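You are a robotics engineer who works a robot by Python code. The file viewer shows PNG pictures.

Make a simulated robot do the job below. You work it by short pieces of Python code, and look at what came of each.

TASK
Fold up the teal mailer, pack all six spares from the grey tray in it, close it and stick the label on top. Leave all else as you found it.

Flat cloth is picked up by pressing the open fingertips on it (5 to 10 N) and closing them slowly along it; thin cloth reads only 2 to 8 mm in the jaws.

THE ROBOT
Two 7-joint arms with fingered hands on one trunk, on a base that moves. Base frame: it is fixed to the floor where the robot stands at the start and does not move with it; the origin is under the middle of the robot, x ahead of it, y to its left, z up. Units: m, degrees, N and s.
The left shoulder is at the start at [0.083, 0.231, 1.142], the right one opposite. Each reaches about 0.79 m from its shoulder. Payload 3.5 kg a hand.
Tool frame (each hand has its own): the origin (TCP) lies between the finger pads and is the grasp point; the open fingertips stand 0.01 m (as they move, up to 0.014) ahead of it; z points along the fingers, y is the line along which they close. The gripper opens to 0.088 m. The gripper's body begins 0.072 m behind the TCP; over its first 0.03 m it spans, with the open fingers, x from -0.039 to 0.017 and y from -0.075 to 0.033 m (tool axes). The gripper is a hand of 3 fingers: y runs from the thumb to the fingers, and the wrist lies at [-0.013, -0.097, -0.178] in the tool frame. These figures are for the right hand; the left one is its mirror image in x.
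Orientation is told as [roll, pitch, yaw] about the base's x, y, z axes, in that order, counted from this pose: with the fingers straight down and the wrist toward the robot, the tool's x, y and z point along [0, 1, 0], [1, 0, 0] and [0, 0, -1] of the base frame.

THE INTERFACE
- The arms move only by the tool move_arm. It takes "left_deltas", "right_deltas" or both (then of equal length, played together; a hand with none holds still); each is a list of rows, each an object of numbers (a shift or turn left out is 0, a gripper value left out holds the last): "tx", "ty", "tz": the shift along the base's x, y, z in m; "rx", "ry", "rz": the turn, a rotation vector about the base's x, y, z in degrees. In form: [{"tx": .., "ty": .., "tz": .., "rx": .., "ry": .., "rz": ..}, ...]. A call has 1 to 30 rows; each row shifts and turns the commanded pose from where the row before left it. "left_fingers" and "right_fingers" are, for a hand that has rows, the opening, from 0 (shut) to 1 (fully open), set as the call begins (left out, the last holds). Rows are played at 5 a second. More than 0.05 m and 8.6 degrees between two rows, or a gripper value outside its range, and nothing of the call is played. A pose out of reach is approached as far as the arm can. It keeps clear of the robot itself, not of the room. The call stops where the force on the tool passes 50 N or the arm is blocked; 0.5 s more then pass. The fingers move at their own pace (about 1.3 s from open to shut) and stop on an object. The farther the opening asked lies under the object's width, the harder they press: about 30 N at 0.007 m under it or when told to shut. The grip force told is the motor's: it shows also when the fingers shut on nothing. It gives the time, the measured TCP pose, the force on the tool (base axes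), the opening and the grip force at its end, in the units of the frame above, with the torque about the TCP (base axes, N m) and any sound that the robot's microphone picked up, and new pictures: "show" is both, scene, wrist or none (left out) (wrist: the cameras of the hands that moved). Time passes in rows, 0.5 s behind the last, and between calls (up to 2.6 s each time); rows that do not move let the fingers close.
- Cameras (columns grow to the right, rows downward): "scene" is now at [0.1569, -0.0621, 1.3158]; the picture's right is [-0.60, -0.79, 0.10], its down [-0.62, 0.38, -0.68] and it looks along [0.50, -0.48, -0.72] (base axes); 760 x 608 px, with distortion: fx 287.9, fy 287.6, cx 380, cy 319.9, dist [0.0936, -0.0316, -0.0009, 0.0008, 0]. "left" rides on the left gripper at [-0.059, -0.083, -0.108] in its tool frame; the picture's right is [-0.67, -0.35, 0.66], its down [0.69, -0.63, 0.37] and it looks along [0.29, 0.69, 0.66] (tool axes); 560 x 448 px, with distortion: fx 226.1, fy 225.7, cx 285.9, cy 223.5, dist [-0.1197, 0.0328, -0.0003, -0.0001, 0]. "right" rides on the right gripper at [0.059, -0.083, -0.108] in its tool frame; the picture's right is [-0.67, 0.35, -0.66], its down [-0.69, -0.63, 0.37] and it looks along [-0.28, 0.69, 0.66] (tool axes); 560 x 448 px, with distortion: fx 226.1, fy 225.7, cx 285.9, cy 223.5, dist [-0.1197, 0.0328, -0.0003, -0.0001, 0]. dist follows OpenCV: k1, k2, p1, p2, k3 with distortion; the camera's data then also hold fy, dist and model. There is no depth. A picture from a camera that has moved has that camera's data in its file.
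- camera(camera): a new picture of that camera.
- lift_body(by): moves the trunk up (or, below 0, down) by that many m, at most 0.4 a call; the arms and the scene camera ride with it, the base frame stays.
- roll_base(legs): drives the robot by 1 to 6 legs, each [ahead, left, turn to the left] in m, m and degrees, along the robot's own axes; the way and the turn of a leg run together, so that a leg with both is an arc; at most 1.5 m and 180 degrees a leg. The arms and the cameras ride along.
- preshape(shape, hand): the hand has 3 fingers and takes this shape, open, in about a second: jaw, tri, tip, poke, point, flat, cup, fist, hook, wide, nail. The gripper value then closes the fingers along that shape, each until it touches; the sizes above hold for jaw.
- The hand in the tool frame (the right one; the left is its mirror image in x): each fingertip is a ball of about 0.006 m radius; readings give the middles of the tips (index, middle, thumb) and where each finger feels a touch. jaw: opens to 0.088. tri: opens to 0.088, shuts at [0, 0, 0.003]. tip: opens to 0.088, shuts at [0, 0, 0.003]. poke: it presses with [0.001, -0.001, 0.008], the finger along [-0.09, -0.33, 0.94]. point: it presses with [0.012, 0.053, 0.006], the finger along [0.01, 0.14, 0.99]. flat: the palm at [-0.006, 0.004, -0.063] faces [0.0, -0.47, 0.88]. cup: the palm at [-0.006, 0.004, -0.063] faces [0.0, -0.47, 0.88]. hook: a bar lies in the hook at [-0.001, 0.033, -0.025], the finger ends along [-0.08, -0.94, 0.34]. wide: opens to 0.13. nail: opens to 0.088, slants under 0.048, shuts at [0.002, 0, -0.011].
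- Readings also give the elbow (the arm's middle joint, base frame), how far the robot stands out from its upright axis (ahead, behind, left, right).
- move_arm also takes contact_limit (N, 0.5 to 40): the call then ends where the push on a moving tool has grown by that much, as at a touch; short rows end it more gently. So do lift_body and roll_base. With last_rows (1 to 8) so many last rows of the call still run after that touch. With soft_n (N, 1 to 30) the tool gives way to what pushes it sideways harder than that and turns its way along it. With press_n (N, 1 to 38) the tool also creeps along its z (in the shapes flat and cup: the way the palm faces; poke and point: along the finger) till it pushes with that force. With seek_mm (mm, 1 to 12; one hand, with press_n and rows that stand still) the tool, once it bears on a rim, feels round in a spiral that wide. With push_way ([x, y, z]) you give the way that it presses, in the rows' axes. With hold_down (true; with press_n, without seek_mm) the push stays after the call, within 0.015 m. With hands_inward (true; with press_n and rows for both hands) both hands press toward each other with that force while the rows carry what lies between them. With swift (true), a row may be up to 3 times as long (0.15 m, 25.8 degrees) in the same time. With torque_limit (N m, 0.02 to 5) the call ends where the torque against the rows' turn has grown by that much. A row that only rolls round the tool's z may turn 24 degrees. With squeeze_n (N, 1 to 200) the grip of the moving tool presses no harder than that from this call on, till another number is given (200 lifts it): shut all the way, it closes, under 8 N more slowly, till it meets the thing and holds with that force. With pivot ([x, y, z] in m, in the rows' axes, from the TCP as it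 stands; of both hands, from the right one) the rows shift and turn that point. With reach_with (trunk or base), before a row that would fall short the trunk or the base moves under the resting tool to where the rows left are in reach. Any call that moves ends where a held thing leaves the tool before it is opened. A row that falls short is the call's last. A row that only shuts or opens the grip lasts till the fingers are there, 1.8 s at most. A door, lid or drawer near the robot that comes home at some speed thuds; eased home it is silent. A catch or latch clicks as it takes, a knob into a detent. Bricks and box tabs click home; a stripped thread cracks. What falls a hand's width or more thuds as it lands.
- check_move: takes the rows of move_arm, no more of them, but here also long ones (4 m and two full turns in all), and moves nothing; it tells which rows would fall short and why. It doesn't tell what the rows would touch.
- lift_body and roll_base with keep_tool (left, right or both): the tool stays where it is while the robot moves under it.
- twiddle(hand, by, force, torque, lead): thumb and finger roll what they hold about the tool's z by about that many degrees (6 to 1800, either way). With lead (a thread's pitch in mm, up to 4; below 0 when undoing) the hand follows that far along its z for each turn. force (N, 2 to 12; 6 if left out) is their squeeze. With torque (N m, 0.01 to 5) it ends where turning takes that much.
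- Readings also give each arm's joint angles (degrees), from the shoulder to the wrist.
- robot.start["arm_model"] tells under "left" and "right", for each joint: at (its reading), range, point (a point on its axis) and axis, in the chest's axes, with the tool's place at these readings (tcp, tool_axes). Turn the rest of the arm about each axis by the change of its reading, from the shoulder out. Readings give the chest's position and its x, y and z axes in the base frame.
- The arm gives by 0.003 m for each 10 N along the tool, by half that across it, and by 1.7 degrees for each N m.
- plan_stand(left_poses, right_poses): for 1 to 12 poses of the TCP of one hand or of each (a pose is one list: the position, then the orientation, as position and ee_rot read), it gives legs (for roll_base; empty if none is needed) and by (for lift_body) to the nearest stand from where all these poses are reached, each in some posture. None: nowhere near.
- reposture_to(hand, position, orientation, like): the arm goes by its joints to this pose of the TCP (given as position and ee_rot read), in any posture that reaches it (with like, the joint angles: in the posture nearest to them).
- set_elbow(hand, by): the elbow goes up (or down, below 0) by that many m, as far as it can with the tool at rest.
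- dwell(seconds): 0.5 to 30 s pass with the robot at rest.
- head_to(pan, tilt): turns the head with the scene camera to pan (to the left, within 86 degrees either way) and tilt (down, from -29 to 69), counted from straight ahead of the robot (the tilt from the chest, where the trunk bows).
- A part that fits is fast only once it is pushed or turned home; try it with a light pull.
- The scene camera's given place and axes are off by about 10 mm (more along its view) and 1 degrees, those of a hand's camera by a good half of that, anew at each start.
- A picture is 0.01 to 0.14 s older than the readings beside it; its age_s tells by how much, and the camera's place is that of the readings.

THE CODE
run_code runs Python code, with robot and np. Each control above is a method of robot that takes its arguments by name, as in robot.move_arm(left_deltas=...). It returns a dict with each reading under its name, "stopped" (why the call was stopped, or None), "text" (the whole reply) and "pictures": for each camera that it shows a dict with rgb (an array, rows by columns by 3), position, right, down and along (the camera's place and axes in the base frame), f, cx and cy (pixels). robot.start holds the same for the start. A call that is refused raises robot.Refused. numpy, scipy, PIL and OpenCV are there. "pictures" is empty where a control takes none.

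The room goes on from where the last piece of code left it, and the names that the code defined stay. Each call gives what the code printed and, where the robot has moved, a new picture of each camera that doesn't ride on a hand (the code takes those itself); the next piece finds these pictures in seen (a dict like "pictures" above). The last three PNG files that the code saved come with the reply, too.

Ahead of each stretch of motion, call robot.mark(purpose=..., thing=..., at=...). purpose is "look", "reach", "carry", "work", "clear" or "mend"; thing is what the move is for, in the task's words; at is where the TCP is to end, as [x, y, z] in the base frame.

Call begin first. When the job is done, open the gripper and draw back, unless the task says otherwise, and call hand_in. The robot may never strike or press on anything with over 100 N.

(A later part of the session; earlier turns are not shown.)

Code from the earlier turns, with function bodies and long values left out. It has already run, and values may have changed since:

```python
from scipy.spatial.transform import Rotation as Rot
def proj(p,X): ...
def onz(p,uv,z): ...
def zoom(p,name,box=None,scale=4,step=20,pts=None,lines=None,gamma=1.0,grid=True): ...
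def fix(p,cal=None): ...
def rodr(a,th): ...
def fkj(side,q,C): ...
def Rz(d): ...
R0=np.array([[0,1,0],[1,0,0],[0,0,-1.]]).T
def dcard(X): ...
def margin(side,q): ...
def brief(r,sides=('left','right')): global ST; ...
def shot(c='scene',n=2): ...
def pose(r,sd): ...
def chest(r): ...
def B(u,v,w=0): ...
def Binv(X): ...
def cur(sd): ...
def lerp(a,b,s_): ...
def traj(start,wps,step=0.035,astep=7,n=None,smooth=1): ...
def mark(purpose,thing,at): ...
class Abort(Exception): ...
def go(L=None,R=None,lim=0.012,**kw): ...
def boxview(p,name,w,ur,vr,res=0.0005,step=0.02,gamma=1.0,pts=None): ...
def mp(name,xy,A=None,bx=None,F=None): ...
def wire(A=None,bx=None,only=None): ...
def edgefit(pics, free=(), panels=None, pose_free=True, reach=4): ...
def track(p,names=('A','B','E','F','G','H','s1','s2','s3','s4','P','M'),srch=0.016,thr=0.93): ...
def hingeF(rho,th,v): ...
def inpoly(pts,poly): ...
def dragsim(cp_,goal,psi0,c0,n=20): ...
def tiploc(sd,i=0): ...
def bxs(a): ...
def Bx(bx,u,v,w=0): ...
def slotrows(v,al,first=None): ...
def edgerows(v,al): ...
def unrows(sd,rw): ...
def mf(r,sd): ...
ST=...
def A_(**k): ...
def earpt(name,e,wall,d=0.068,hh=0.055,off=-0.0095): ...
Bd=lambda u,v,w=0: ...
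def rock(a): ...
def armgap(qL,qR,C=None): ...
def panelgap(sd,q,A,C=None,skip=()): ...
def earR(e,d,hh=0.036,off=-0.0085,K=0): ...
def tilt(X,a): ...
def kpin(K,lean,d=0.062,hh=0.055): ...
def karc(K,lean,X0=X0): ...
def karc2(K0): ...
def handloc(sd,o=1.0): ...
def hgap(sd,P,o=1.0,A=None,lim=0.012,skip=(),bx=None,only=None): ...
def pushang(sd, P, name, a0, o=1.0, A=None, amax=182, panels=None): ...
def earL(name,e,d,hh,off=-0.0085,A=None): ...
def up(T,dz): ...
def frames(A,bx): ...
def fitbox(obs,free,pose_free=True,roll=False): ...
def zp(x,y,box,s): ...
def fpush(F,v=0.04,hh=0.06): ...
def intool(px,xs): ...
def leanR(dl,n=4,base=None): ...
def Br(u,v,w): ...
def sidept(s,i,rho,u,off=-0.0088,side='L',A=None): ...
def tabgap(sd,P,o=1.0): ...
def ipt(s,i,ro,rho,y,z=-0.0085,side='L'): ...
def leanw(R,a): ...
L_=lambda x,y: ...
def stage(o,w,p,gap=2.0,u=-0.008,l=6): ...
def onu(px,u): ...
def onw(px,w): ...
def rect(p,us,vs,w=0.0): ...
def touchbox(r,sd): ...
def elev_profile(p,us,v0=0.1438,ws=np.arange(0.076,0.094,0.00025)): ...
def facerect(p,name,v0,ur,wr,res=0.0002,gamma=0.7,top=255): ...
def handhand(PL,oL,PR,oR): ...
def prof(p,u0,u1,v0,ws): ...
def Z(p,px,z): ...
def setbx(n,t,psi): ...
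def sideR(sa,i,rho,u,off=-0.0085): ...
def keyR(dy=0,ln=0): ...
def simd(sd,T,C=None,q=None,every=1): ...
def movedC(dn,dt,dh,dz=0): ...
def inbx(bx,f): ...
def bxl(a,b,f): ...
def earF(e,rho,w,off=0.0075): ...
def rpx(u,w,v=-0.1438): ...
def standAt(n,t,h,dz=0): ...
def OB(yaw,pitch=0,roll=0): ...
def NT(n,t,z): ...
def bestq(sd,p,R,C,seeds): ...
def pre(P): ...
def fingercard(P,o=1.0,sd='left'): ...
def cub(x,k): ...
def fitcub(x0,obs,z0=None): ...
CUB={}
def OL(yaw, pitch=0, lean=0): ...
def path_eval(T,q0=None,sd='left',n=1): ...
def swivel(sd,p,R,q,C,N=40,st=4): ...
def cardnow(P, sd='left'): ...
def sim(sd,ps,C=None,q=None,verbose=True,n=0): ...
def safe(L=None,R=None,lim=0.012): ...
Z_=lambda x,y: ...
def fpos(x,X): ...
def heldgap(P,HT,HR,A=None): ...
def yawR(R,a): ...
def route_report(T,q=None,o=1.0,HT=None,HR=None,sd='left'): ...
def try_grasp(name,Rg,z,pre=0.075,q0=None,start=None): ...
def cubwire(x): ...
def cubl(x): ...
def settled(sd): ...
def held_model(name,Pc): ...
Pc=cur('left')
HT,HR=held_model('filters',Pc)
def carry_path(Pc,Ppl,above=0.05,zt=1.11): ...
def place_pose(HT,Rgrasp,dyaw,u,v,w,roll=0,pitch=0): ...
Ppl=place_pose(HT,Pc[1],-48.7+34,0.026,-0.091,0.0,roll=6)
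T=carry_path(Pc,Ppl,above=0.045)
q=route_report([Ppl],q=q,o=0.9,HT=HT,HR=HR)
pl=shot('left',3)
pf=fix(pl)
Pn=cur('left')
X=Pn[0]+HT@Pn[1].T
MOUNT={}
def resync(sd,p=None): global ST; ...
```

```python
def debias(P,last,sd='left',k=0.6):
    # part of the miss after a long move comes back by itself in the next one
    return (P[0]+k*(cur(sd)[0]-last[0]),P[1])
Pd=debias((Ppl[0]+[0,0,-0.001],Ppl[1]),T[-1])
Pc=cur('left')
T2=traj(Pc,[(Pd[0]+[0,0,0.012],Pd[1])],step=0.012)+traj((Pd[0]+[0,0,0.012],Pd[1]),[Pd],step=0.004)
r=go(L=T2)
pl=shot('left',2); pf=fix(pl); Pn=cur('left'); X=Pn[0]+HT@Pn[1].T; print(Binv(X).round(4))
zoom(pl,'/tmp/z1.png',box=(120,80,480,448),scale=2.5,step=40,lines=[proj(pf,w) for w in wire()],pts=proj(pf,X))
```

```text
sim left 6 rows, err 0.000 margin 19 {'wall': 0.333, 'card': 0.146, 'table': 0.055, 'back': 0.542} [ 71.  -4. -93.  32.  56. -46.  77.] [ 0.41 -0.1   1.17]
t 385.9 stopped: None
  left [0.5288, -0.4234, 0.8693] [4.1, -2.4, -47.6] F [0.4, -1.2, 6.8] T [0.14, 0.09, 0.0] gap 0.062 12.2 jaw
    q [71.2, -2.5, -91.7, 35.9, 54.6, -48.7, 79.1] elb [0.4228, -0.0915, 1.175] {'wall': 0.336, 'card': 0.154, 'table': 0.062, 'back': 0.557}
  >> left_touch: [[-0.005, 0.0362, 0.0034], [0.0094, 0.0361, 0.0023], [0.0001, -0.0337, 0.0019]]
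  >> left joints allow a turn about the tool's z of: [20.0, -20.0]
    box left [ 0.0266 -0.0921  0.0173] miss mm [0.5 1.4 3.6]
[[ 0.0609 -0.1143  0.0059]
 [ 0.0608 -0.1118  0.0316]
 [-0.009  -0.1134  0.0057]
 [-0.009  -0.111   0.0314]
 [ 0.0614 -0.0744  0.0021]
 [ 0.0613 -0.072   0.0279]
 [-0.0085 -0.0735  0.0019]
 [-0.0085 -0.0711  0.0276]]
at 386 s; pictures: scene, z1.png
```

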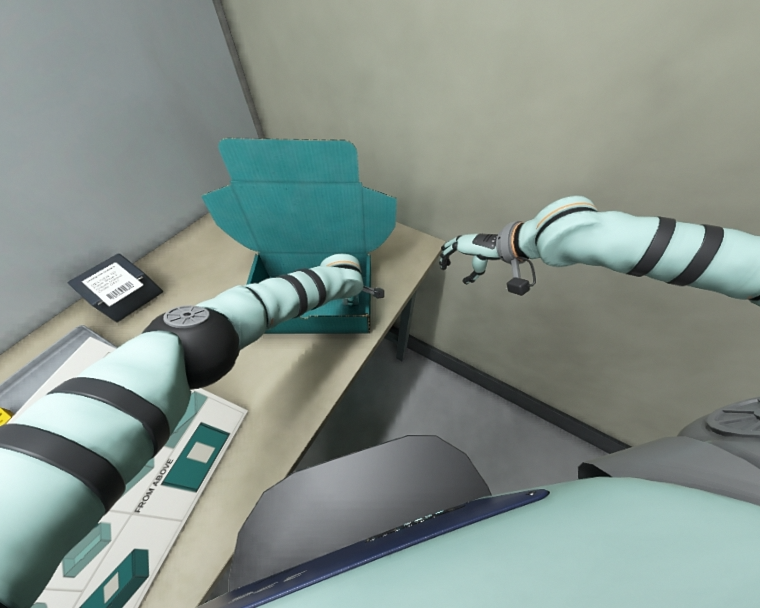

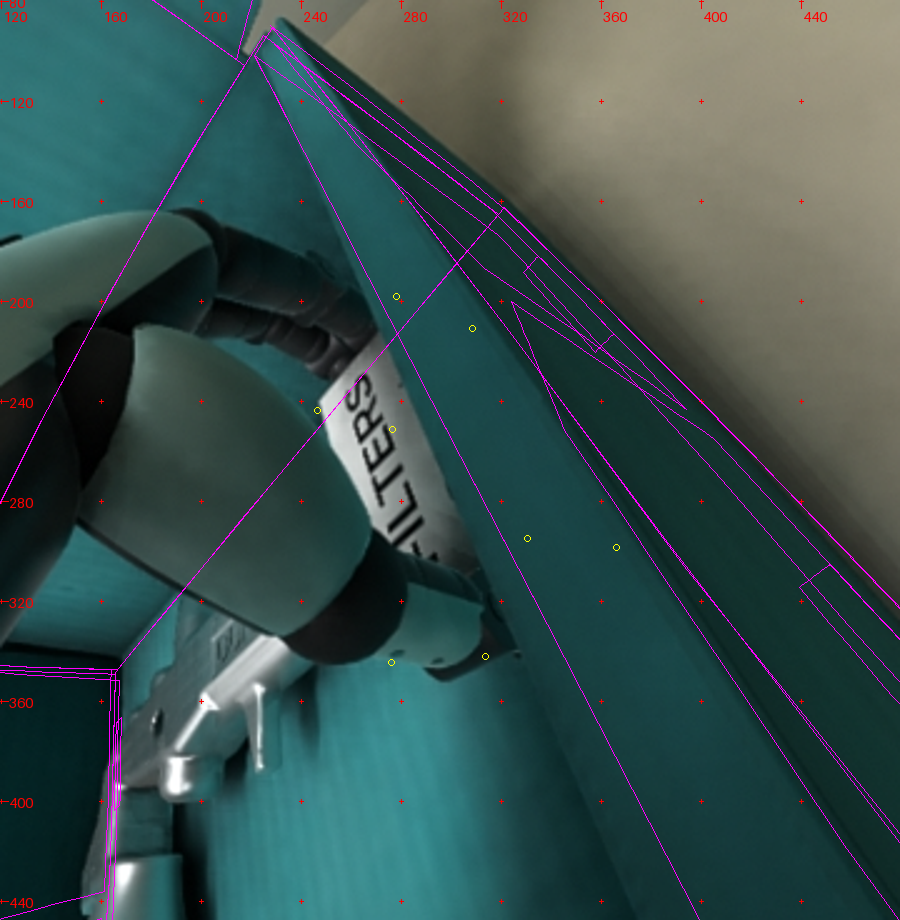

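```python
def reach_path(name,Rg,z,pre=0.075,zt=1.105,dz=(0.004,0.02)):
    c=CUB[name]; Pg=(np.array([c[0],c[1],z]),Rg); Ppre=(Pg[0]+[-0.004,0,pre],Rg)
    Pc=cur('left'); u,v,w=Binv(Pc[0])
    T0=[(Pc[0]+[0,0,d],Pc[1]) for d in dz]
    W=[(B(u,v,max(0.10,w+0.06)),Pc[1]),(B(min(u,0)-0.005,v+0.04,0.185),Pc[1]),(NT(0.70,-0.21,zt),lerp(Pc,Pg,0.45)[1]),(np.r_[(Pg[0]+[-0.008,-0.04,0])[:2],1.06],Rg),Ppre]
    return T0+traj(T0[-1],W,step=0.04,astep=7.5),Pg
Rg=OL(-44.3,-5,0)
T,Pg=reach_path('aircap',Rg,0.872); q=route_report(T+traj(T[-1],[Pg],step=0.025),o=0.9)
```

```text
0 [ 0.452 -0.505  0.873] [ 71.  -3. -92.  35.  55. -49.  79.] elb z 1.176 mg 20 0.156  {'base': (11.4, 'thumb0'), 'K': (14.3, 'index5'), 'lid': (24.2, 'middle50'), 'sR': (21.9, 'cam'), 'tR': (21.2, 'cam'), 'iR': (20.0, 'index60')} {'eFR': (0.025, 14), 'eKR': (0.021, 13), 'sR': (0.02, 13), 'tR': (0.014, 13), 'iR': (0.014, 13)}
1 [ 0.452 -0.505  0.889] [ 73.   0. -91.  41.  56. -52.  81.] elb z 1.186 mg 23 0.148  {'K': (14.2, 'index5'), 'lid': (19.5, 'middle35'), 'tR': (22.5, 'index50'), 'iR': (21.4, 'index50')} {'sR': (0.028, 14), 'tR': (0.021, 14), 'iR': (0.021, 14)}
2 [ 0.452 -0.505  0.928] [ 76.   5. -89.  51.  58. -59.  84.] elb z 1.208 mg 28 0.138  {'K': (14.0, 'index5'), 'lid': (14.1, 'index5')} {}
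3 [ 0.454 -0.497  0.966] [ 79.  11. -87.  61.  62. -65.  88.] elb z 1.230 mg 34 0.132  {'lid': (23.6, 'index0')} {}
4 [ 0.461 -0.478  0.999] [ 81.  18. -86.  72.  64. -71.  91.] elb z 1.252 mg 41 0.128  {} {}
5 [ 0.473 -0.456  1.027] [ 83.  24. -85.  80.  67. -74.  92.] elb z 1.270 mg 47 0.129  {} {}
6 [ 0.494 -0.429  1.045] [ 83.  31. -84.  87.  69. -75.  92.] elb z 1.284 mg 54 0.131  {} {}
7 [ 0.52  -0.402  1.052] [ 82.  38. -83.  92.  70. -74.  90.] elb z 1.291 mg 52 0.132  {} {}
8 [ 0.546 -0.374  1.06 ] [ 82.  45. -83.  96.  71. -72.  87.] elb z 1.299 mg 48 0.137  {} {}
9 [ 0.572 -0.346  1.067] [ 81.  51. -82.  99.  72. -69.  83.] elb z 1.307 mg 45 0.137  {} {}
10 [ 0.598 -0.319  1.075] [ 80.  57. -82. 100.  74. -66.  78.] elb z 1.314 mg 44 0.135  {} {}
11 [ 0.624 -0.291  1.083] [ 79.  63. -81. 101.  77. -63.  71.] elb z 1.321 mg 43 0.127  {} {}
12 [ 0.65  -0.263  1.09 ] [ 78.  68. -81. 101.  80. -60.  65.] elb z 1.328 mg 43 0.114  {} {}
13 [ 0.676 -0.235  1.098] [ 77.  72. -80. 100.  84. -57.  57.] elb z 1.335 mg 44 0.111  {} {}
14 [ 0.696 -0.203  1.099] [ 76.  77. -80.  99.  88. -55.  49.] elb z 1.339 mg 45 0.101  {} {}
15 [ 0.712 -0.168  1.097] [ 74.  82. -80.  99.  92. -52.  42.] elb z 1.342 mg 45 0.095  {} {}
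16 [ 0.723 -0.131  1.09 ] [ 71.  87. -80. 100.  95. -49.  36.] elb z 1.345 mg 44 0.089  {} {}
17 [ 0.733 -0.094  1.082] [ 68.  91. -80.  99.  99. -46.  28.] elb z 1.349 mg 45 0.088  {} {}
18 [ 0.744 -0.058  1.075] [ 65.  94. -80.  97. 105. -43.  19.] elb z 1.352 mg 47 0.092  {} {}
19 [ 0.754 -0.021  1.068] [ 62.  97. -80.  95. 113. -41.   8.] elb z 1.355 mg 49 0.099  {} {}
20 [0.763 0.01  1.049] [ 58.  98. -80.  92. 119. -38.  -2.] elb z 1.351 mg 45 0.098  {} {}
21 [0.769 0.033 1.02 ] [ 53.  97. -81.  88. 125. -34. -12.] elb z 1.341 mg 39 0.094  {} {}
22 [0.773 0.046 0.984] [ 48.  94. -81.  84. 129. -30. -20.] elb z 1.323 mg 35 0.091  {} {}
23 [0.776 0.059 0.947] [ 43.  90. -79.  78. 134. -27. -29.] elb z 1.300 mg 30 0.099  {} {}
24 [0.777 0.058 0.928] [ 41.  87. -78.  76. 135. -26. -32.] elb z 1.286 mg 29 0.095  {} {}
25 [0.778 0.058 0.91 ] [ 39.  85. -77.  73. 137. -26. -34.] elb z 1.271 mg 27 0.083  {} {}
26 [0.779 0.058 0.891] [ 37.  82. -76.  69. 138. -25. -37.] elb z 1.256 mg 26 0.07  {} {}
27 [0.78  0.058 0.872] [ 35.  78. -74.  65. 139. -25. -40.] elb z 1.239 mg 25 0.058  {} {}
at 386 s; pictures: none, as the robot has not moved
```

```python
mark('clear','filters carton',T[3][0])
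r=go(L=[cur('left')]+T[:4],lf=0.9,quiet=True) if False else None
mark('reach','air cap carton',Pg[0])
Tl=T[-1]
r=go(L=[(cur('left')[0]+[0,0,0.002],cur('left')[1])]*2+T,lf=0.9)
pl=shot('left',3); pf=fix(pl); ps=shot('scene',6)
zoom(pl,'/tmp/z1.png',box=(160,120,560,448),scale=2.6,step=20,lines=[proj(pf,w) for k in ('aircap','needle','nozzle','seals') for w in cubl(CUB[k])])
boxview(ps,'/tmp/z2.png',0.025,(-0.12,0.12),(-0.16,0.16),res=0.0003,gamma=0.8)
```

```text
sim left 26 rows, err 0.000 margin 20 {'wall': 0.335, 'card': 0.088, 'table': 0.061, 'back': 0.222} [ 43.  90. -79.  78. 134. -27. -29.] [0.49 0.33 1.3 ]
t 391.6 stopped: None
  left [0.7587, 0.1867, 0.9444] [-0.5, 4.5, -44.7] F [-0.5, 0.3, -0.6] T [-0.02, 0.01, -0.02] gap 0.0758 0.1 jaw
    q [44.3, 89.8, -81.5, 77.3, 139.8, -26.9, -34.0] elb [0.4897, 0.3286, 1.2985] {'wall': 0.894, 'card': 0.104, 'table': 0.138, 'back': 0.218}
  >> left joints allow a turn about the tool's z of: [60.0, 0.0]
    box left [-0.2717  0.4877  0.0924] miss mm [ 2.8  0.9 -2.6]
at 392 s; pictures: scene, z1.png, z2.png
```

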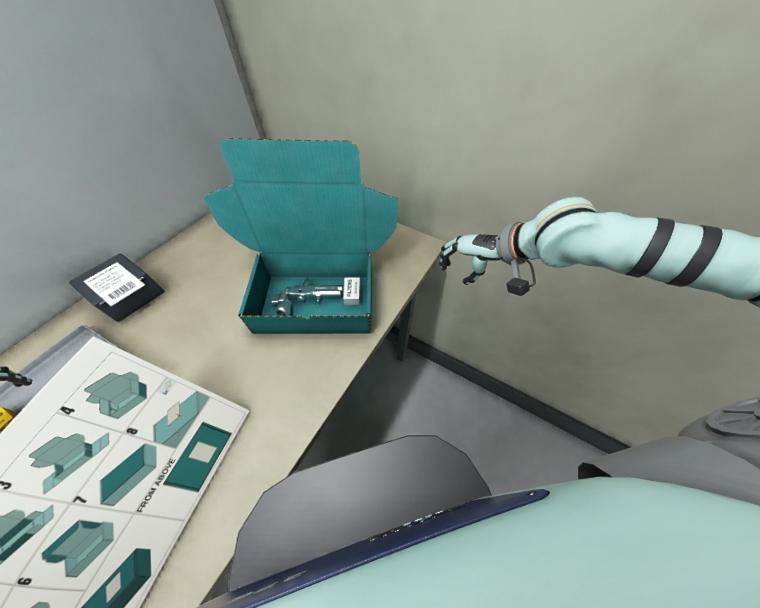

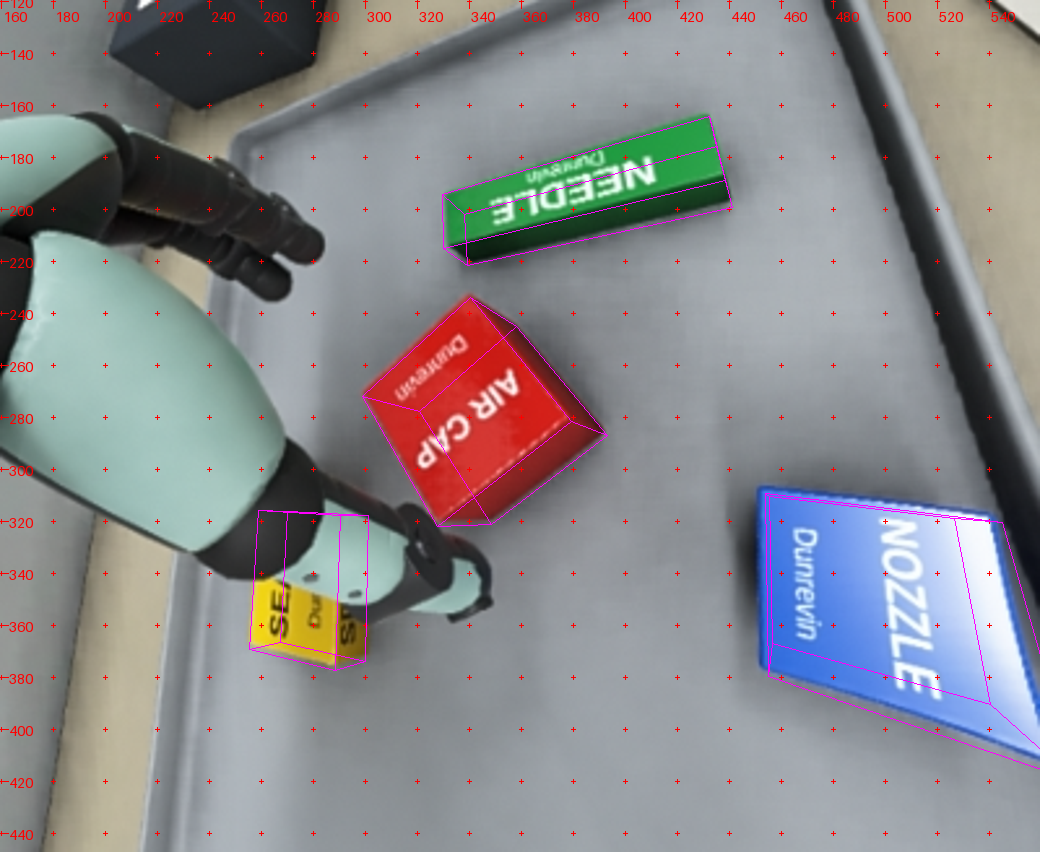

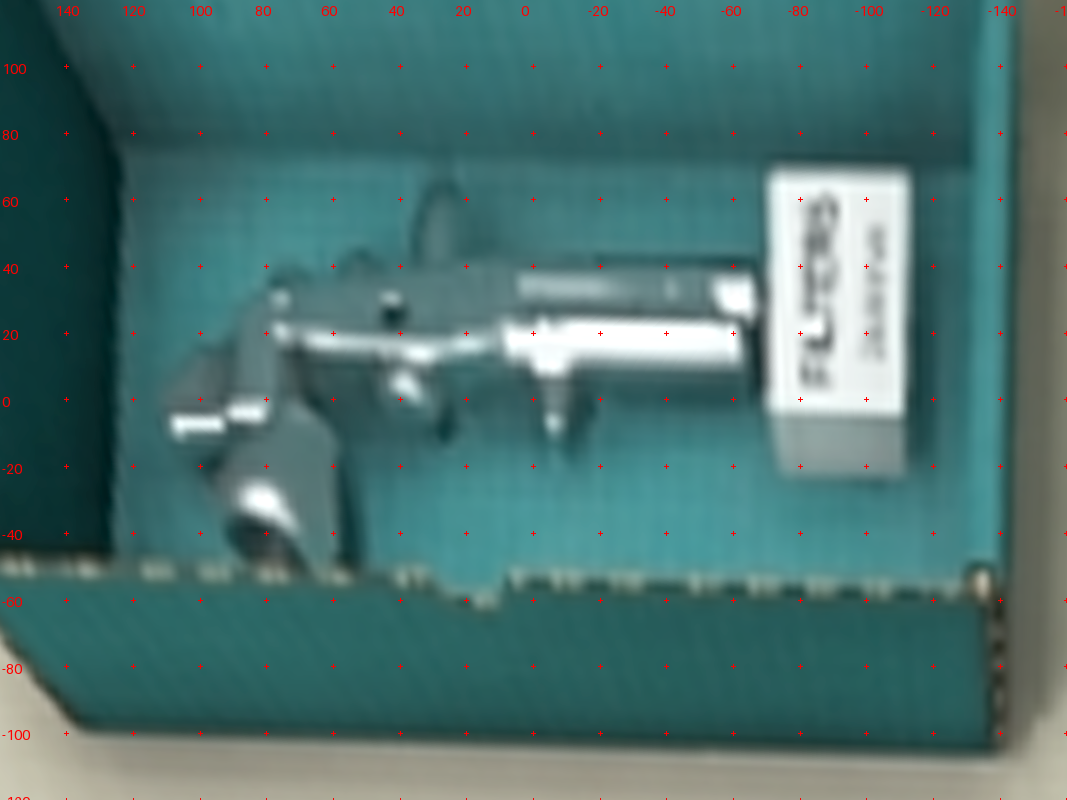

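```python
def descend_grip(name,Pg,last,lf,sq=12):
    global HT,HR
    Pd=debias(Pg,last,k=0.5); Pc=cur('left'); Pm=(Pd[0]+[0,0,0.025],Pd[1])
    r=go(L=traj(Pc,[Pm],step=0.017)+traj(Pm,[Pd],step=0.009),lf=lf)
    if r['stopped'] or np.linalg.norm(r['left_force'])>3 or r.get('left_touch'): raise Abort('touch')
    r=robot.move_arm(left_deltas=[{'tx':0.0}],left_fingers=0.0,squeeze_n=sq); brief(r,['left'])
    x=CUB[name].copy(); x[6]=0.8547; Pc=cur('left')
    X=np.array([cub(x,(a,b,t)) for a in (-1,1) for b in (-1,1) for t in (0,1)]); HT=(X-Pc[0])@Pc[1]; HR=np.zeros(8)
    HT[:,1]-=HT[:,1].mean()-0.0005
    p=shot('left',2); pf=fix(p)
    zoom(p,'/tmp/z1.png',box=(160,120,460,420),scale=3,step=20,pts=proj(pf,Pc[0]+HT@Pc[1].T))
    return Pc
Pc=descend_grip('aircap',Pg,Tl,0.8)
Ppl=place_pose(HT,Pc[1],-48.7+44.3,-0.036,-0.028,0.0); print(Binv(Ppl[0]))
T=carry_path(Pc,Ppl,above=0.05); q=route_report(T+[Ppl],o=0.6,HT=HT,HR=HR)
```

```text
sim left 6 rows, err 0.000 margin 22 {'wall': 0.892, 'card': 0.062, 'table': 0.064, 'back': 0.216} [ 38.  79. -78.  66. 142. -24. -42.] [0.5  0.31 1.24]
t 393.1 stopped: None
  left [0.7601, 0.1877, 0.8708] [-0.2, 5.0, -44.1] F [0.2, 0.3, -0.2] T [0.04, -0.01, 0.04] gap 0.0716 0.0 jaw
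    q [36.1, 78.8, -76.0, 65.9, 141.1, -24.6, -41.4] elb [0.4996, 0.3131, 1.2433] {'wall': 0.895, 'card': 0.062, 'table': 0.066, 'back': 0.217}
  >> left joints allow a turn about the tool's z of: [40.0, -10.0]
    box left [-0.2715  0.4894  0.0188] miss mm [-1.2  1.4  0.1]
t 394.8 stopped: None
  left [0.76, 0.1879, 0.8711] [-0.1, 5.1, -44.0] F [-1.2, 0.6, -0.2] T [0.01, 0.01, -0.02] gap 0.0431 12.0 jaw
    q [36.2, 78.8, -76.1, 66.0, 141.0, -24.6, -41.4] elb [0.4996, 0.3131, 1.2433] {'wall': 0.895, 'card': 0.061, 'table': 0.066, 'back': 0.218}
  >> left_mean force: [-0.02, -0.17, 0.14]
  >> left_touch: [[-0.0042, 0.0218, 0.004], [0.0092, 0.0216, 0.0046], [-0.0001, -0.0262, 0.0019]]
  >> right_mean force: [0.05, -0.36, 0.01]
  >> left joints allow a turn about the tool's z of: [40.0, -10.0]
[-0.0367 -0.0265  0.0163]
0 [0.778 0.06  0.906] [ 41.  84. -80.  72. 138. -24. -36.] elb z 1.272 mg 26 0.084 {'card': 0.238} {} {}
1 [0.775 0.06  0.941] [ 45.  90. -83.  78. 135. -25. -30.] elb z 1.301 mg 29 0.1 {'card': 0.218} {} {}
2 [0.77  0.057 0.975] [ 50.  94. -85.  84. 132. -27. -23.] elb z 1.326 mg 32 0.09 {'card': 0.196} {} {}
3 [0.762 0.051 1.009] [ 55.  99. -86.  89. 127. -30. -16.] elb z 1.347 mg 37 0.088 {'card': 0.173} {} {}
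4 [0.754 0.036 1.038] [ 60. 101. -87.  94. 122. -34.  -7.] elb z 1.360 mg 42 0.091 {'card': 0.153} {} {}
5 [0.746 0.01  1.058] [ 64. 101. -86.  97. 116. -37.   3.] elb z 1.365 mg 46 0.093 {'card': 0.135} {} {}
6 [ 0.739 -0.023  1.066] [ 67.  98. -86.  99. 110. -40.  12.] elb z 1.362 mg 45 0.09 {'card': 0.12} {} {}
7 [ 0.732 -0.056  1.074] [ 70.  95. -86.  99. 105. -43.  21.] elb z 1.359 mg 45 0.089 {'card': 0.105} {} {}
8 [ 0.725 -0.09   1.082] [ 73.  91. -85. 100. 102. -46.  28.] elb z 1.357 mg 44 0.091 {'card': 0.091} {} {}
9 [ 0.718 -0.123  1.09 ] [ 75.  87. -85.  99. 100. -49.  33.] elb z 1.355 mg 45 0.095 {'card': 0.082} {} {}
10 [ 0.711 -0.157  1.097] [ 78.  82. -85.  97.  99. -52.  38.] elb z 1.353 mg 47 0.097 {'card': 0.086} {} {}
11 [ 0.701 -0.189  1.103] [ 80.  78. -85.  96.  98. -55.  43.] elb z 1.352 mg 48 0.105 {'card': 0.099} {} {}
12 [ 0.684 -0.22   1.102] [ 82.  73. -86.  96.  96. -57.  49.] elb z 1.350 mg 48 0.112 {'card': 0.116} {} {}
13 [ 0.662 -0.245  1.095] [ 83.  69. -86.  97.  92. -58.  55.] elb z 1.347 mg 47 0.118 {'card': 0.124} {} {}
14 [ 0.637 -0.267  1.086] [ 84.  65. -87.  98.  88. -59.  62.] elb z 1.343 mg 46 0.12 {'card': 0.134} {} {}
15 [ 0.612 -0.29   1.076] [ 84.  61. -88.  98.  85. -60.  68.] elb z 1.338 mg 46 0.13 {'card': 0.149} {} {}
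16 [ 0.587 -0.313  1.067] [ 85.  56. -89.  98.  83. -62.  74.] elb z 1.332 mg 46 0.142 {'card': 0.166} {} {}
17 [ 0.562 -0.335  1.057] [ 85.  51. -89.  97.  81. -63.  79.] elb z 1.325 mg 47 0.142 {'card': 0.185} {} {}
18 [ 0.537 -0.358  1.048] [ 85.  46. -89.  95.  79. -65.  83.] elb z 1.318 mg 49 0.145 {'card': 0.206} {} {}
19 [ 0.512 -0.381  1.038] [ 86.  40. -90.  92.  78. -66.  86.] elb z 1.310 mg 52 0.146 {'card': 0.229} {} {}
20 [ 0.491 -0.399  1.018] [ 85.  34. -90.  88.  76. -66.  88.] elb z 1.296 mg 56 0.139 {'card': 0.245} {} {}
21 [ 0.479 -0.41   0.987] [ 82.  30. -91.  84.  72. -64.  89.] elb z 1.274 mg 53 0.122 {'card': 0.25} {} {}
22 [ 0.473 -0.416  0.953] [ 79.  26. -93.  79.  68. -62.  89.] elb z 1.251 mg 49 0.106 {'card': 0.25} {} {}
23 [ 0.473 -0.416  0.918] [ 76.  23. -94.  75.  64. -59.  88.] elb z 1.228 mg 46 0.091 {'card': 0.245} {'F': (16.5, 'thumb15')} {}
24 [ 0.473 -0.416  0.868] [ 71.  19. -95.  66.  59. -53.  86.] elb z 1.196 mg 42 0.078 {'card': 0.24, 'base': 0.0} {'base': (5.0, 'middle0'), 'F': (16.3, 'thumb15')} {'F': (0.011, 14)}
at 395 s; pictures: scene, z1.png
```

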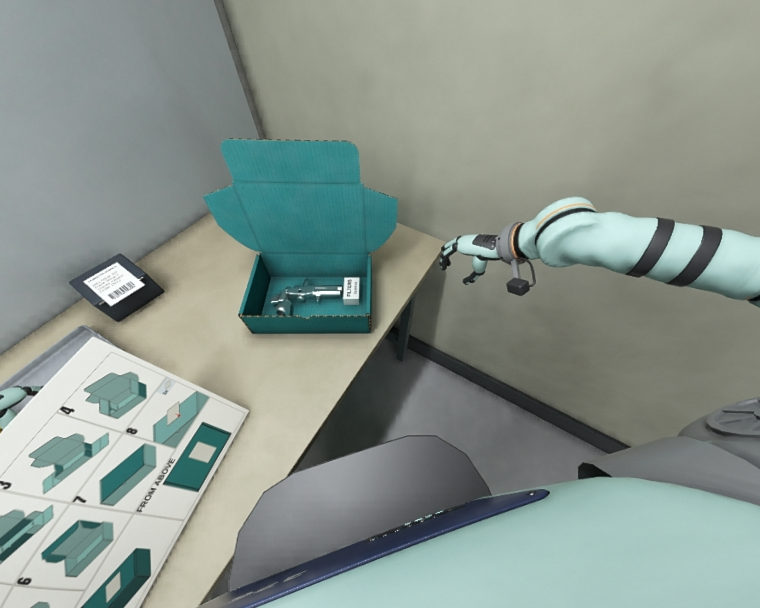

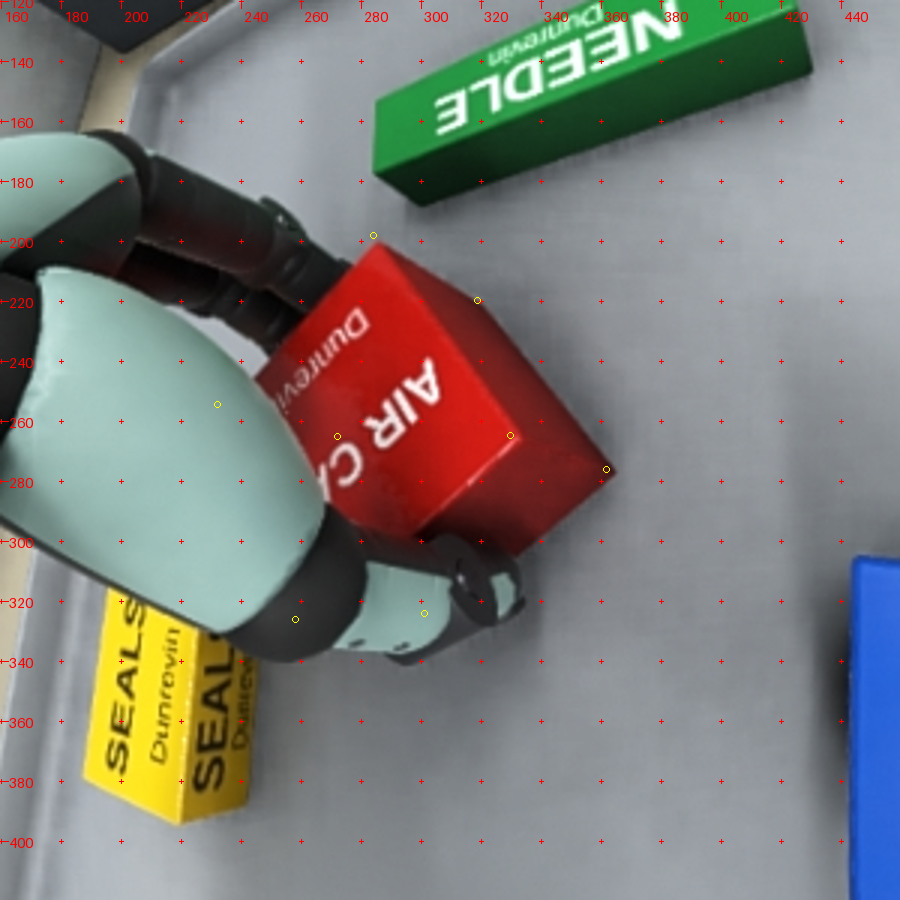

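```python
HT[:,1]+=-0.0027
def carry_place(name,Ppl,above=0.04):
    Pc=cur('left'); Pb=(Ppl[0]+[0.0008,0.0015,0.0],Ppl[1])
    T=carry_path(Pc,Pb,above=above)+[(Pb[0]+[0,0,d],Pb[1]) for d in (0.024,0.012,0.005,0.001,-0.0005)]
    if len(T)>30: raise Abort('rows %d'%len(T))
    mark('carry',name,Ppl[0]); r=go(L=T)
    p=shot('left',2); pf=fix(p); Pn=cur('left'); X=Pn[0]+HT@Pn[1].T; Y=Binv(X); print('min',Y.min(0).round(4),'max',Y.max(0).round(4))
    zoom(p,'/tmp/z1.png',box=(120,80,520,448),scale=2.4,step=40,lines=[proj(pf,w) for w in wire()],pts=proj(pf,X))
    return p
Ppl=place_pose(HT,Pc[1],-48.7+44.3,-0.034,-0.031,0.0); print(Binv(Ppl[0]))
pl=carry_place('air cap carton',Ppl)
```

```text
[-0.032  -0.0295  0.0161]
sim left 29 rows, err 0.000 margin 26 {'wall': 0.414, 'card': 0.08, 'table': 0.061, 'back': 0.219} [ 71.  18. -95.  64.  60. -52.  85.] [ 0.5  -0.02  1.2 ]
t 400.8 stopped: None
  left [0.5358, -0.341, 0.8699] [0.3, 5.1, -48.2] F [0.0, -1.2, 5.3] T [-0.08, -0.06, 0.02] gap 0.0413 11.7 jaw
    q [70.9, 18.3, -94.3, 66.0, 59.5, -53.9, 86.0] elb [0.5017, -0.0171, 1.1956] {'wall': 0.412, 'card': 0.079, 'table': 0.065, 'back': 0.471}
  >> left_touch: [[-0.0048, 0.0215, 0.0044], [0.0094, 0.0206, 0.0027], [-0.0004, -0.0271, 0.0018]]
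  >> left joints allow a turn about the tool's z of: [20.0, -60.0]
    box left [-0.0298 -0.0316  0.0179] miss mm [-0.9 -4.5  2.3]
min [-0.0556 -0.0573  0.0016] max [-0.008 -0.009  0.039]
at 401 s; pictures: scene, z1.png
```

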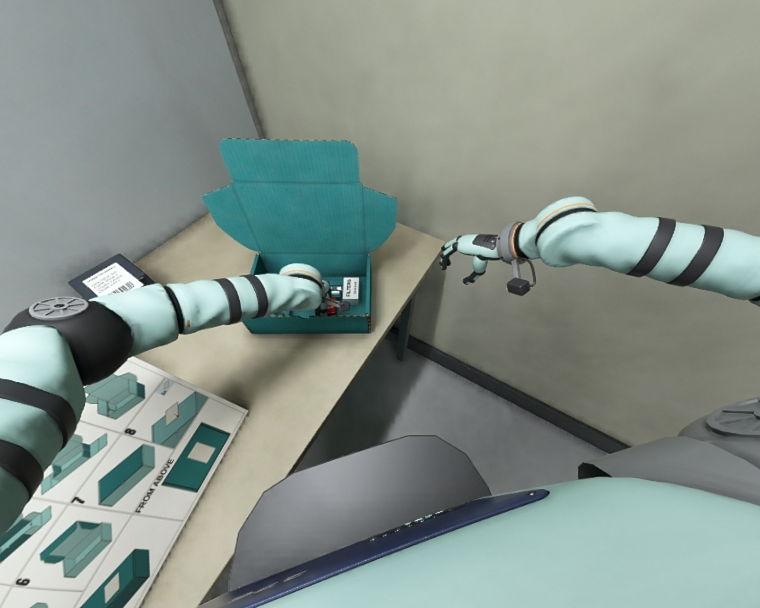

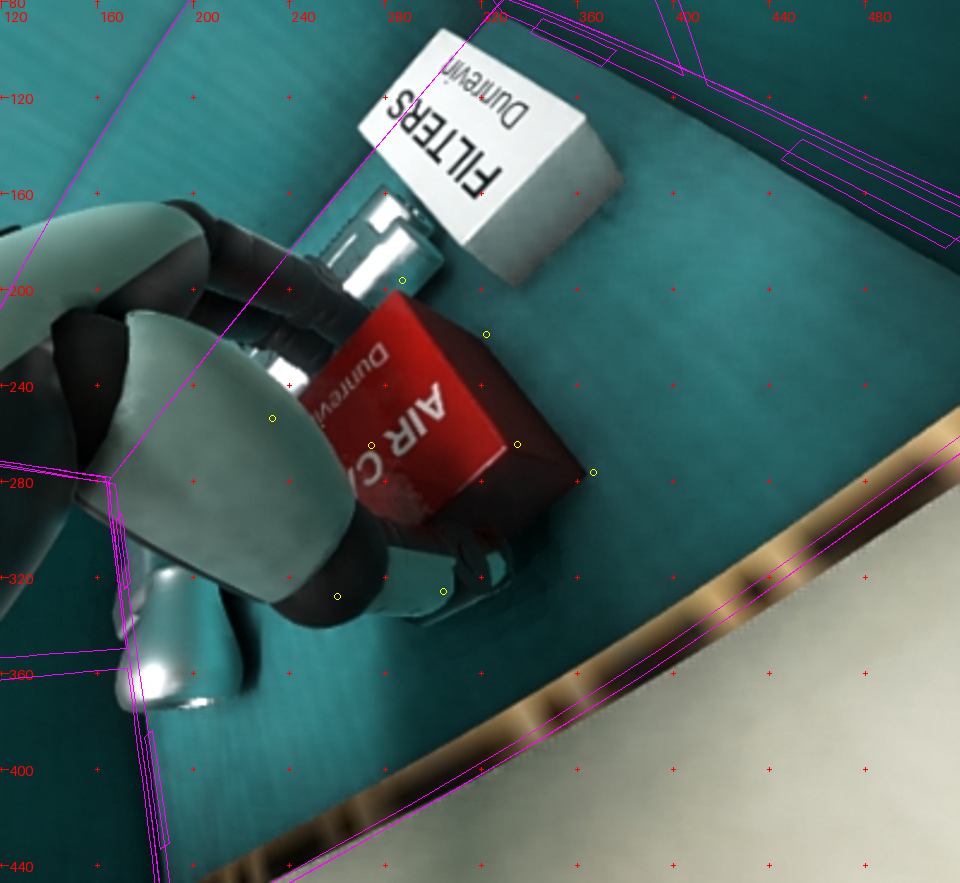

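```python
def test_reach(name,Rg,z,**kw):
    T,Pg=reach_path(name,Rg,z,**kw); q=sim('left',T,verbose=False); w1=sim.worst['card']
    q2=sim('left',traj(T[-1],[Pg],step=0.01),q=q,verbose=False); C=chest(ST)
    return (len(T),w1,sim.worst['card'],q2.round(0),round(float(fkj('left',q2,C)[2][3][2]),3),round(float(margin('left',q2))),min(round(float(fingercard('left',P)),3) for P in T+[Pg]) if False else '')
for pitch in (-15,-20,-25,-30):
    print(pitch,test_reach('nozzle',OL(3.4,pitch,0),0.873))
for pitch in (0,-5,-10):
  for lean in (0,-8,-15,-22):
    print('y-86',pitch,lean,test_reach('nozzle',OL(-86.6,pitch,lean),0.873))
```

```text
-15 (23, 0.03, 0.032, array([  52.,   90., -104.,   97.,   56.,  -31.,   99.]), 1.307, 43, '')
-20 (23, 0.042, 0.044, array([  54.,   89., -105.,   93.,   74.,  -31.,   83.]), 1.306, 42, '')
-25 (23, 0.053, 0.055, array([  54.,   87., -104.,   89.,   91.,  -34.,   68.]), 1.302, 43, '')
-30 (23, 0.065, 0.065, array([  54.,   86., -102.,   84.,  105.,  -39.,   57.]), 1.295, 45, '')
y-86 0 0 (23, 0.073, 0.03, array([  6.,  78., -38.,  70., 151., -57., -81.]), 1.215, 13, '')
y-86 0 -8 (23, 0.076, 0.021, array([ 11.,  73., -37.,  60., 153., -72., -73.]), 1.195, 11, '')
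y-86 0 -15 (23, 0.062, 0.008, array([ 16.,  68., -34.,  50., 154., -87., -65.]), 1.175, 10, '')
y-86 0 -22 (23, 0.04, -0.007, array([  22.,   61.,  -29.,   34.,  152., -104.,  -58.]), 1.156, 12, '')
y-86 -5 0 (23, 0.07, 0.056, array([ 25.,  85., -69.,  74., 162., -47., -88.]), 1.257, 2, '')
y-86 -5 -8 (23, 0.082, 0.051, array([ 23.,  79., -60.,  64., 160., -63., -76.]), 1.229, 4, '')
y-86 -5 -15 (23, 0.082, 0.028, array([ 21.,  72., -48.,  53., 156., -81., -66.]), 1.197, 8, '')
y-86 -5 -22 (23, 0.058, 0.006, array([ 24.,  64., -39.,  39., 153., -99., -58.]), 1.169, 11, '')
y-86 -10 0 (23, 0.067, 0.067, array([ 35.,  87., -82.,  77., 158., -42., -84.]), 1.273, 6, '')
y-86 -10 -8 (23, 0.082, 0.064, array([ 34.,  82., -77.,  67., 162., -57., -77.]), 1.252, 2, '')
y-86 -10 -15 (23, 0.082, 0.052, array([ 31.,  76., -68.,  56., 161., -74., -69.]), 1.223, 3, '')
y-86 -10 -22 (23, 0.077, 0.022, array([ 28.,  67., -51.,  42., 156., -94., -58.]), 1.185, 8, '')
at 401 s; pictures: none, as the robot has not moved
```

```python
Rg=OL(3.4,-17,0)
T,Pg=reach_path('nozzle',Rg,0.8775,pre=0.07); Tl=T[-1]
print(test_reach('nozzle',Rg,0.8775,pre=0.07), [round(float(dcard(P[0][None])[0]),3) for P in T[-10:]])
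S,N=handloc('left',0.62); print(min((dcard(P[0]+S[:,:3]@P[1].T)-S[:,3]).min() for P in T+[Pg]))
mark('clear','air cap carton',T[3][0]); mark('reach','nozzle carton',Pg[0])
r=go(L=[(cur('left')[0]+[0,0,0.0015],cur('left')[1])]*2+T,lf=0.62)
pl=shot('left',3); pf=fix(pl); ps=shot('scene',6)
zoom(pl,'/tmp/z1.png',box=(160,120,560,448),scale=2.6,step=20,lines=[proj(pf,w) for k in ('needle','nozzle','seals') for w in cubl(CUB[k])])
boxview(ps,'/tmp/z2.png',0.037,(-0.12,0.12),(-0.16,0.16),res=0.0003,gamma=0.8)
```

```text
(23, 0.035, 0.038, array([  53.,   90., -104.,   96.,   64.,  -31.,   92.]), 1.31, 43, '') [0.112, 0.093, 0.088, 0.094, 0.101, 0.108, 0.12, 0.139, 0.163, 0.186]
0.034604445348169116
sim left 25 rows, err 0.000 margin 29 {'wall': 0.409, 'card': 0.035, 'table': 0.065, 'back': 0.291} [  61.  101. -103.  106.   75.  -39.   84.] [0.47 0.35 1.35]
t 406.6 stopped: None
  left [0.6607, 0.215, 0.944] [-0.2, 17.3, 3.3] F [0.4, 0.8, -0.5] T [-0.04, -0.02, 0.01] gap 0.0549 0.1 jaw
    q [62.1, 100.8, -105.6, 105.3, 75.2, -37.7, 83.1] elb [0.4629, 0.3482, 1.3554] {'wall': 0.891, 'card': 0.039, 'table': 0.142, 'back': 0.292}
  >> left joints allow a turn about the tool's z of: [10.0, -110.0]
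    box left [-0.3584  0.434   0.092 ] miss mm [ 0.1  3.  -3.5]
at 407 s; pictures: scene, z1.png, z2.png
```

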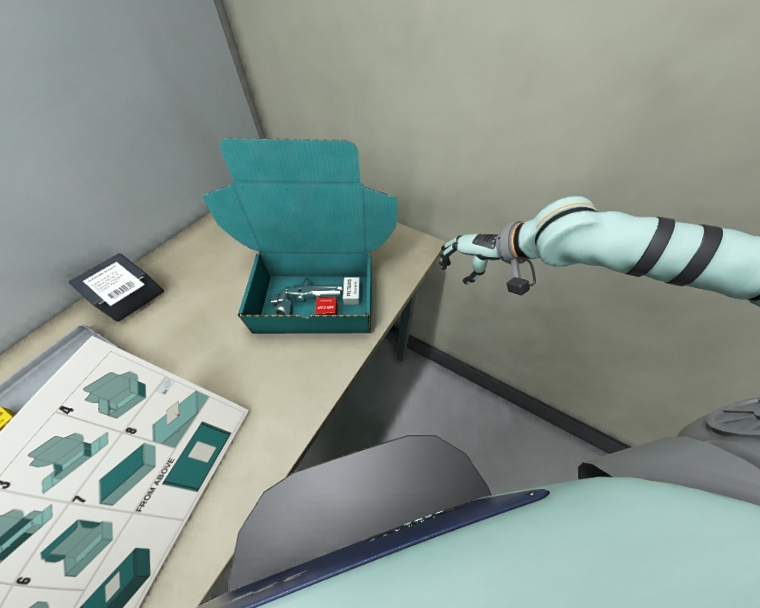

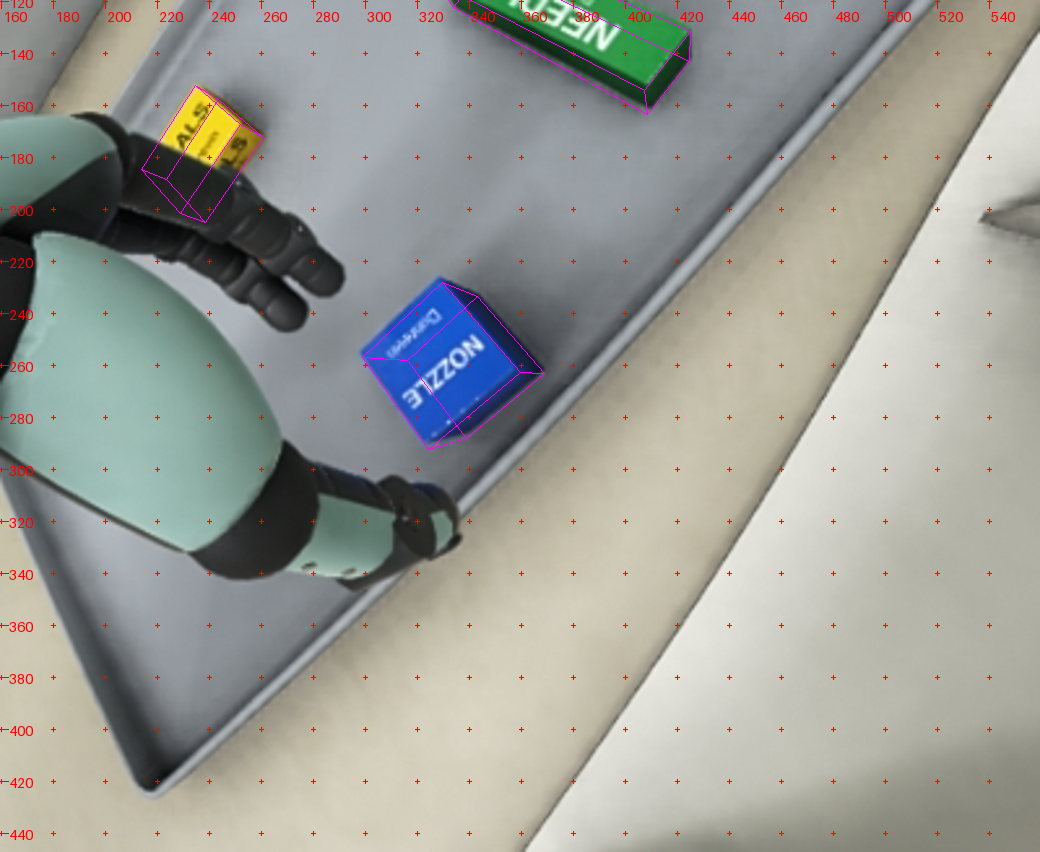

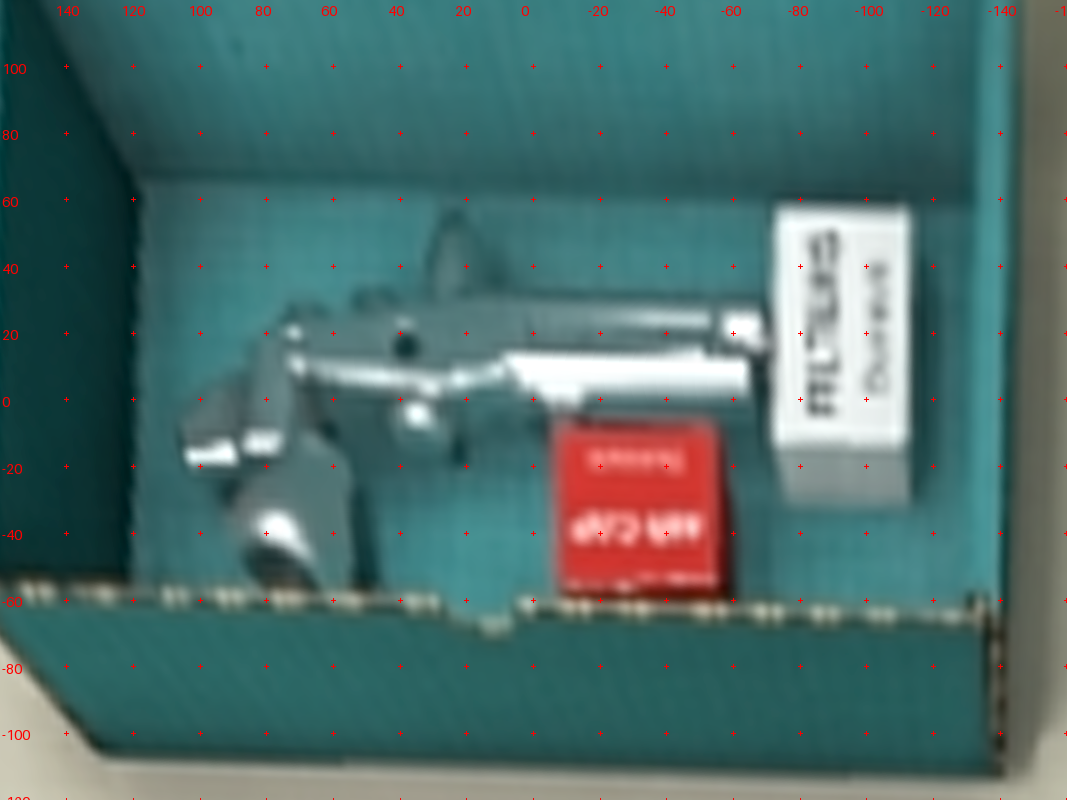

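```python
CUB['nozzle'][:2]=[0.6655,0.2117]
Pg=(np.array([0.6655,0.2110,0.8775]),Rg); print(cardnow(Pg))
Pc=descend_grip('nozzle',Pg,Tl,0.62)
Ppl=place_pose(HT,Pc[1],-48.7-3.4,-0.039,0.024,0.0); print(Binv(Ppl[0]))
T=carry_path(Pc,Ppl,above=0.04); q=route_report(T+[Ppl],o=0.5,HT=HT,HR=HR)
S,N=handloc('left',0.45); print(min((dcard(P[0]+S[:,:3]@P[1].T)-S[:,3]).min() for P in T))
```

```text
((np.float64(0.0), 41, 0.039), (np.float64(0.0), 41, 0.037))
sim left 6 rows, err 0.000 margin 41 {'wall': 0.889, 'card': 0.039, 'table': 0.073, 'back': 0.287} [  55.   90. -106.   96.   63.  -31.   93.] [0.5  0.33 1.31]
t 408.2 stopped: None
  left [0.6678, 0.2128, 0.8777] [0.1, 17.1, 3.3] F [0.1, 0.2, -0.6] T [-0.02, 0.01, 0.0] gap 0.0549 0.0 jaw
    q [54.2, 90.5, -105.1, 96.0, 64.6, -31.0, 91.0] elb [0.4937, 0.3254, 1.3097] {'wall': 0.89, 'card': 0.04, 'table': 0.075, 'back': 0.287}
  >> left joints allow a turn about the tool's z of: [10.0, -120.0]
    box left [-0.352   0.4378  0.0257] miss mm [2.2 0.3 2. ]
t 409.5 stopped: None
  left [0.6676, 0.2128, 0.878] [0.1, 17.1, 3.3] F [-0.2, -0.1, 0.0] T [-0.01, 0.02, 0.0] gap 0.0337 12.2 jaw
    q [54.2, 90.5, -105.1, 96.1, 64.5, -31.1, 91.1] elb [0.4937, 0.3254, 1.3097] {'wall': 0.89, 'card': 0.04, 'table': 0.075, 'back': 0.287}
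  >> left_mean force: [0.04, -0.18, 0.08]
  >> left_touch: [[-0.0048, 0.016, 0.0043], [0.0086, 0.0169, 0.0039], [0.0, -0.0207, 0.0014]]
  >> right_mean force: [-0.06, -0.07, -0.15]
  >> left joints allow a turn about the tool's z of: [10.0, -120.0]
[-0.038   0.025   0.0237]
0 [0.691 0.1   0.914] [  59.   96. -105.  101.   70.  -35.   87.] elb z 1.334 mg 42 0.053 {'card': 0.18} {} {}
1 [0.688 0.099 0.949] [  62.  101. -105.  106.   76.  -39.   83.] elb z 1.354 mg 38 0.037 {'card': 0.159} {} {}
2 [0.682 0.096 0.984] [  66.  106. -103.  110.   81.  -45.   80.] elb z 1.370 mg 34 0.035 {'card': 0.136} {} {}
3 [0.674 0.09  1.018] [  70.  110. -101.  114.   86.  -50.   78.] elb z 1.382 mg 30 0.049 {'card': 0.11} {} {}
4 [0.669 0.07  1.046] [ 73. 111. -98. 117.  91. -56.  77.] elb z 1.386 mg 27 0.068 {'card': 0.089} {} {}
5 [0.671 0.038 1.059] [ 75. 107. -96. 116.  93. -61.  78.] elb z 1.384 mg 28 0.075 {'card': 0.078} {} {}
6 [0.675 0.004 1.066] [ 77. 102. -95. 114.  95. -64.  79.] elb z 1.379 mg 30 0.074 {'card': 0.072} {} {}
7 [ 0.679 -0.031  1.073] [ 79.  97. -93. 112.  97. -67.  80.] elb z 1.375 mg 32 0.074 {'card': 0.066} {} {}
8 [ 0.683 -0.066  1.081] [ 81.  92. -92. 108.  99. -70.  79.] elb z 1.371 mg 36 0.074 {'card': 0.061} {} {}
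9 [ 0.687 -0.101  1.088] [ 83.  86. -91. 104. 102. -72.  78.] elb z 1.368 mg 40 0.075 {'card': 0.059} {} {}
10 [ 0.691 -0.135  1.095] [ 85.  80. -90.  99. 104. -73.  77.] elb z 1.365 mg 45 0.084 {'card': 0.073} {} {}
11 [ 0.695 -0.17   1.102] [ 86.  74. -90.  93. 106. -75.  74.] elb z 1.362 mg 51 0.103 {'card': 0.093} {} {}
12 [ 0.689 -0.204  1.102] [ 87.  69. -89.  89. 107. -76.  73.] elb z 1.358 mg 55 0.118 {'card': 0.107} {} {}
13 [ 0.674 -0.235  1.097] [ 87.  64. -89.  86. 106. -75.  72.] elb z 1.353 mg 58 0.131 {'card': 0.122} {} {}
14 [ 0.65  -0.259  1.086] [ 87.  60. -89.  87. 104. -75.  72.] elb z 1.347 mg 57 0.138 {'card': 0.132} {} {}
15 [ 0.625 -0.282  1.074] [ 87.  56. -89.  87. 103. -74.  73.] elb z 1.340 mg 57 0.145 {'card': 0.149} {} {}
16 [ 0.601 -0.306  1.062] [ 87.  52. -89.  86. 101. -73.  73.] elb z 1.332 mg 58 0.149 {'card': 0.166} {} {}
17 [ 0.577 -0.329  1.051] [ 86.  47. -89.  85. 100. -72.  72.] elb z 1.323 mg 58 0.148 {'card': 0.185} {} {}
18 [ 0.553 -0.353  1.039] [ 86.  42. -89.  82.  99. -71.  71.] elb z 1.314 mg 58 0.144 {'card': 0.205} {} {}
19 [ 0.532 -0.372  1.018] [ 85.  37. -89.  79.  96. -70.  70.] elb z 1.299 mg 58 0.137 {'card': 0.221} {} {}
20 [ 0.52  -0.383  0.986] [ 82.  32. -90.  75.  93. -67.  69.] elb z 1.278 mg 55 0.123 {'card': 0.228} {} {}
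21 [ 0.515 -0.387  0.951] [ 79.  29. -91.  71.  90. -64.  68.] elb z 1.255 mg 52 0.105 {'card': 0.228} {} {}
22 [ 0.515 -0.387  0.916] [ 76.  26. -92.  66.  87. -61.  66.] elb z 1.232 mg 49 0.089 {'card': 0.225} {'F': (21.3, 'thumb0')} {}
23 [ 0.515 -0.387  0.876] [ 72.  22. -92.  59.  84. -56.  62.] elb z 1.206 mg 45 0.077 {'card': 0.224, 'base': 0.0} {'base': (7.1, 'index0'), 'F': (21.3, 'thumb0')} {'F': (0.024, 14)}
0.034976294542662434
at 410 s; pictures: scene, z1.png
```

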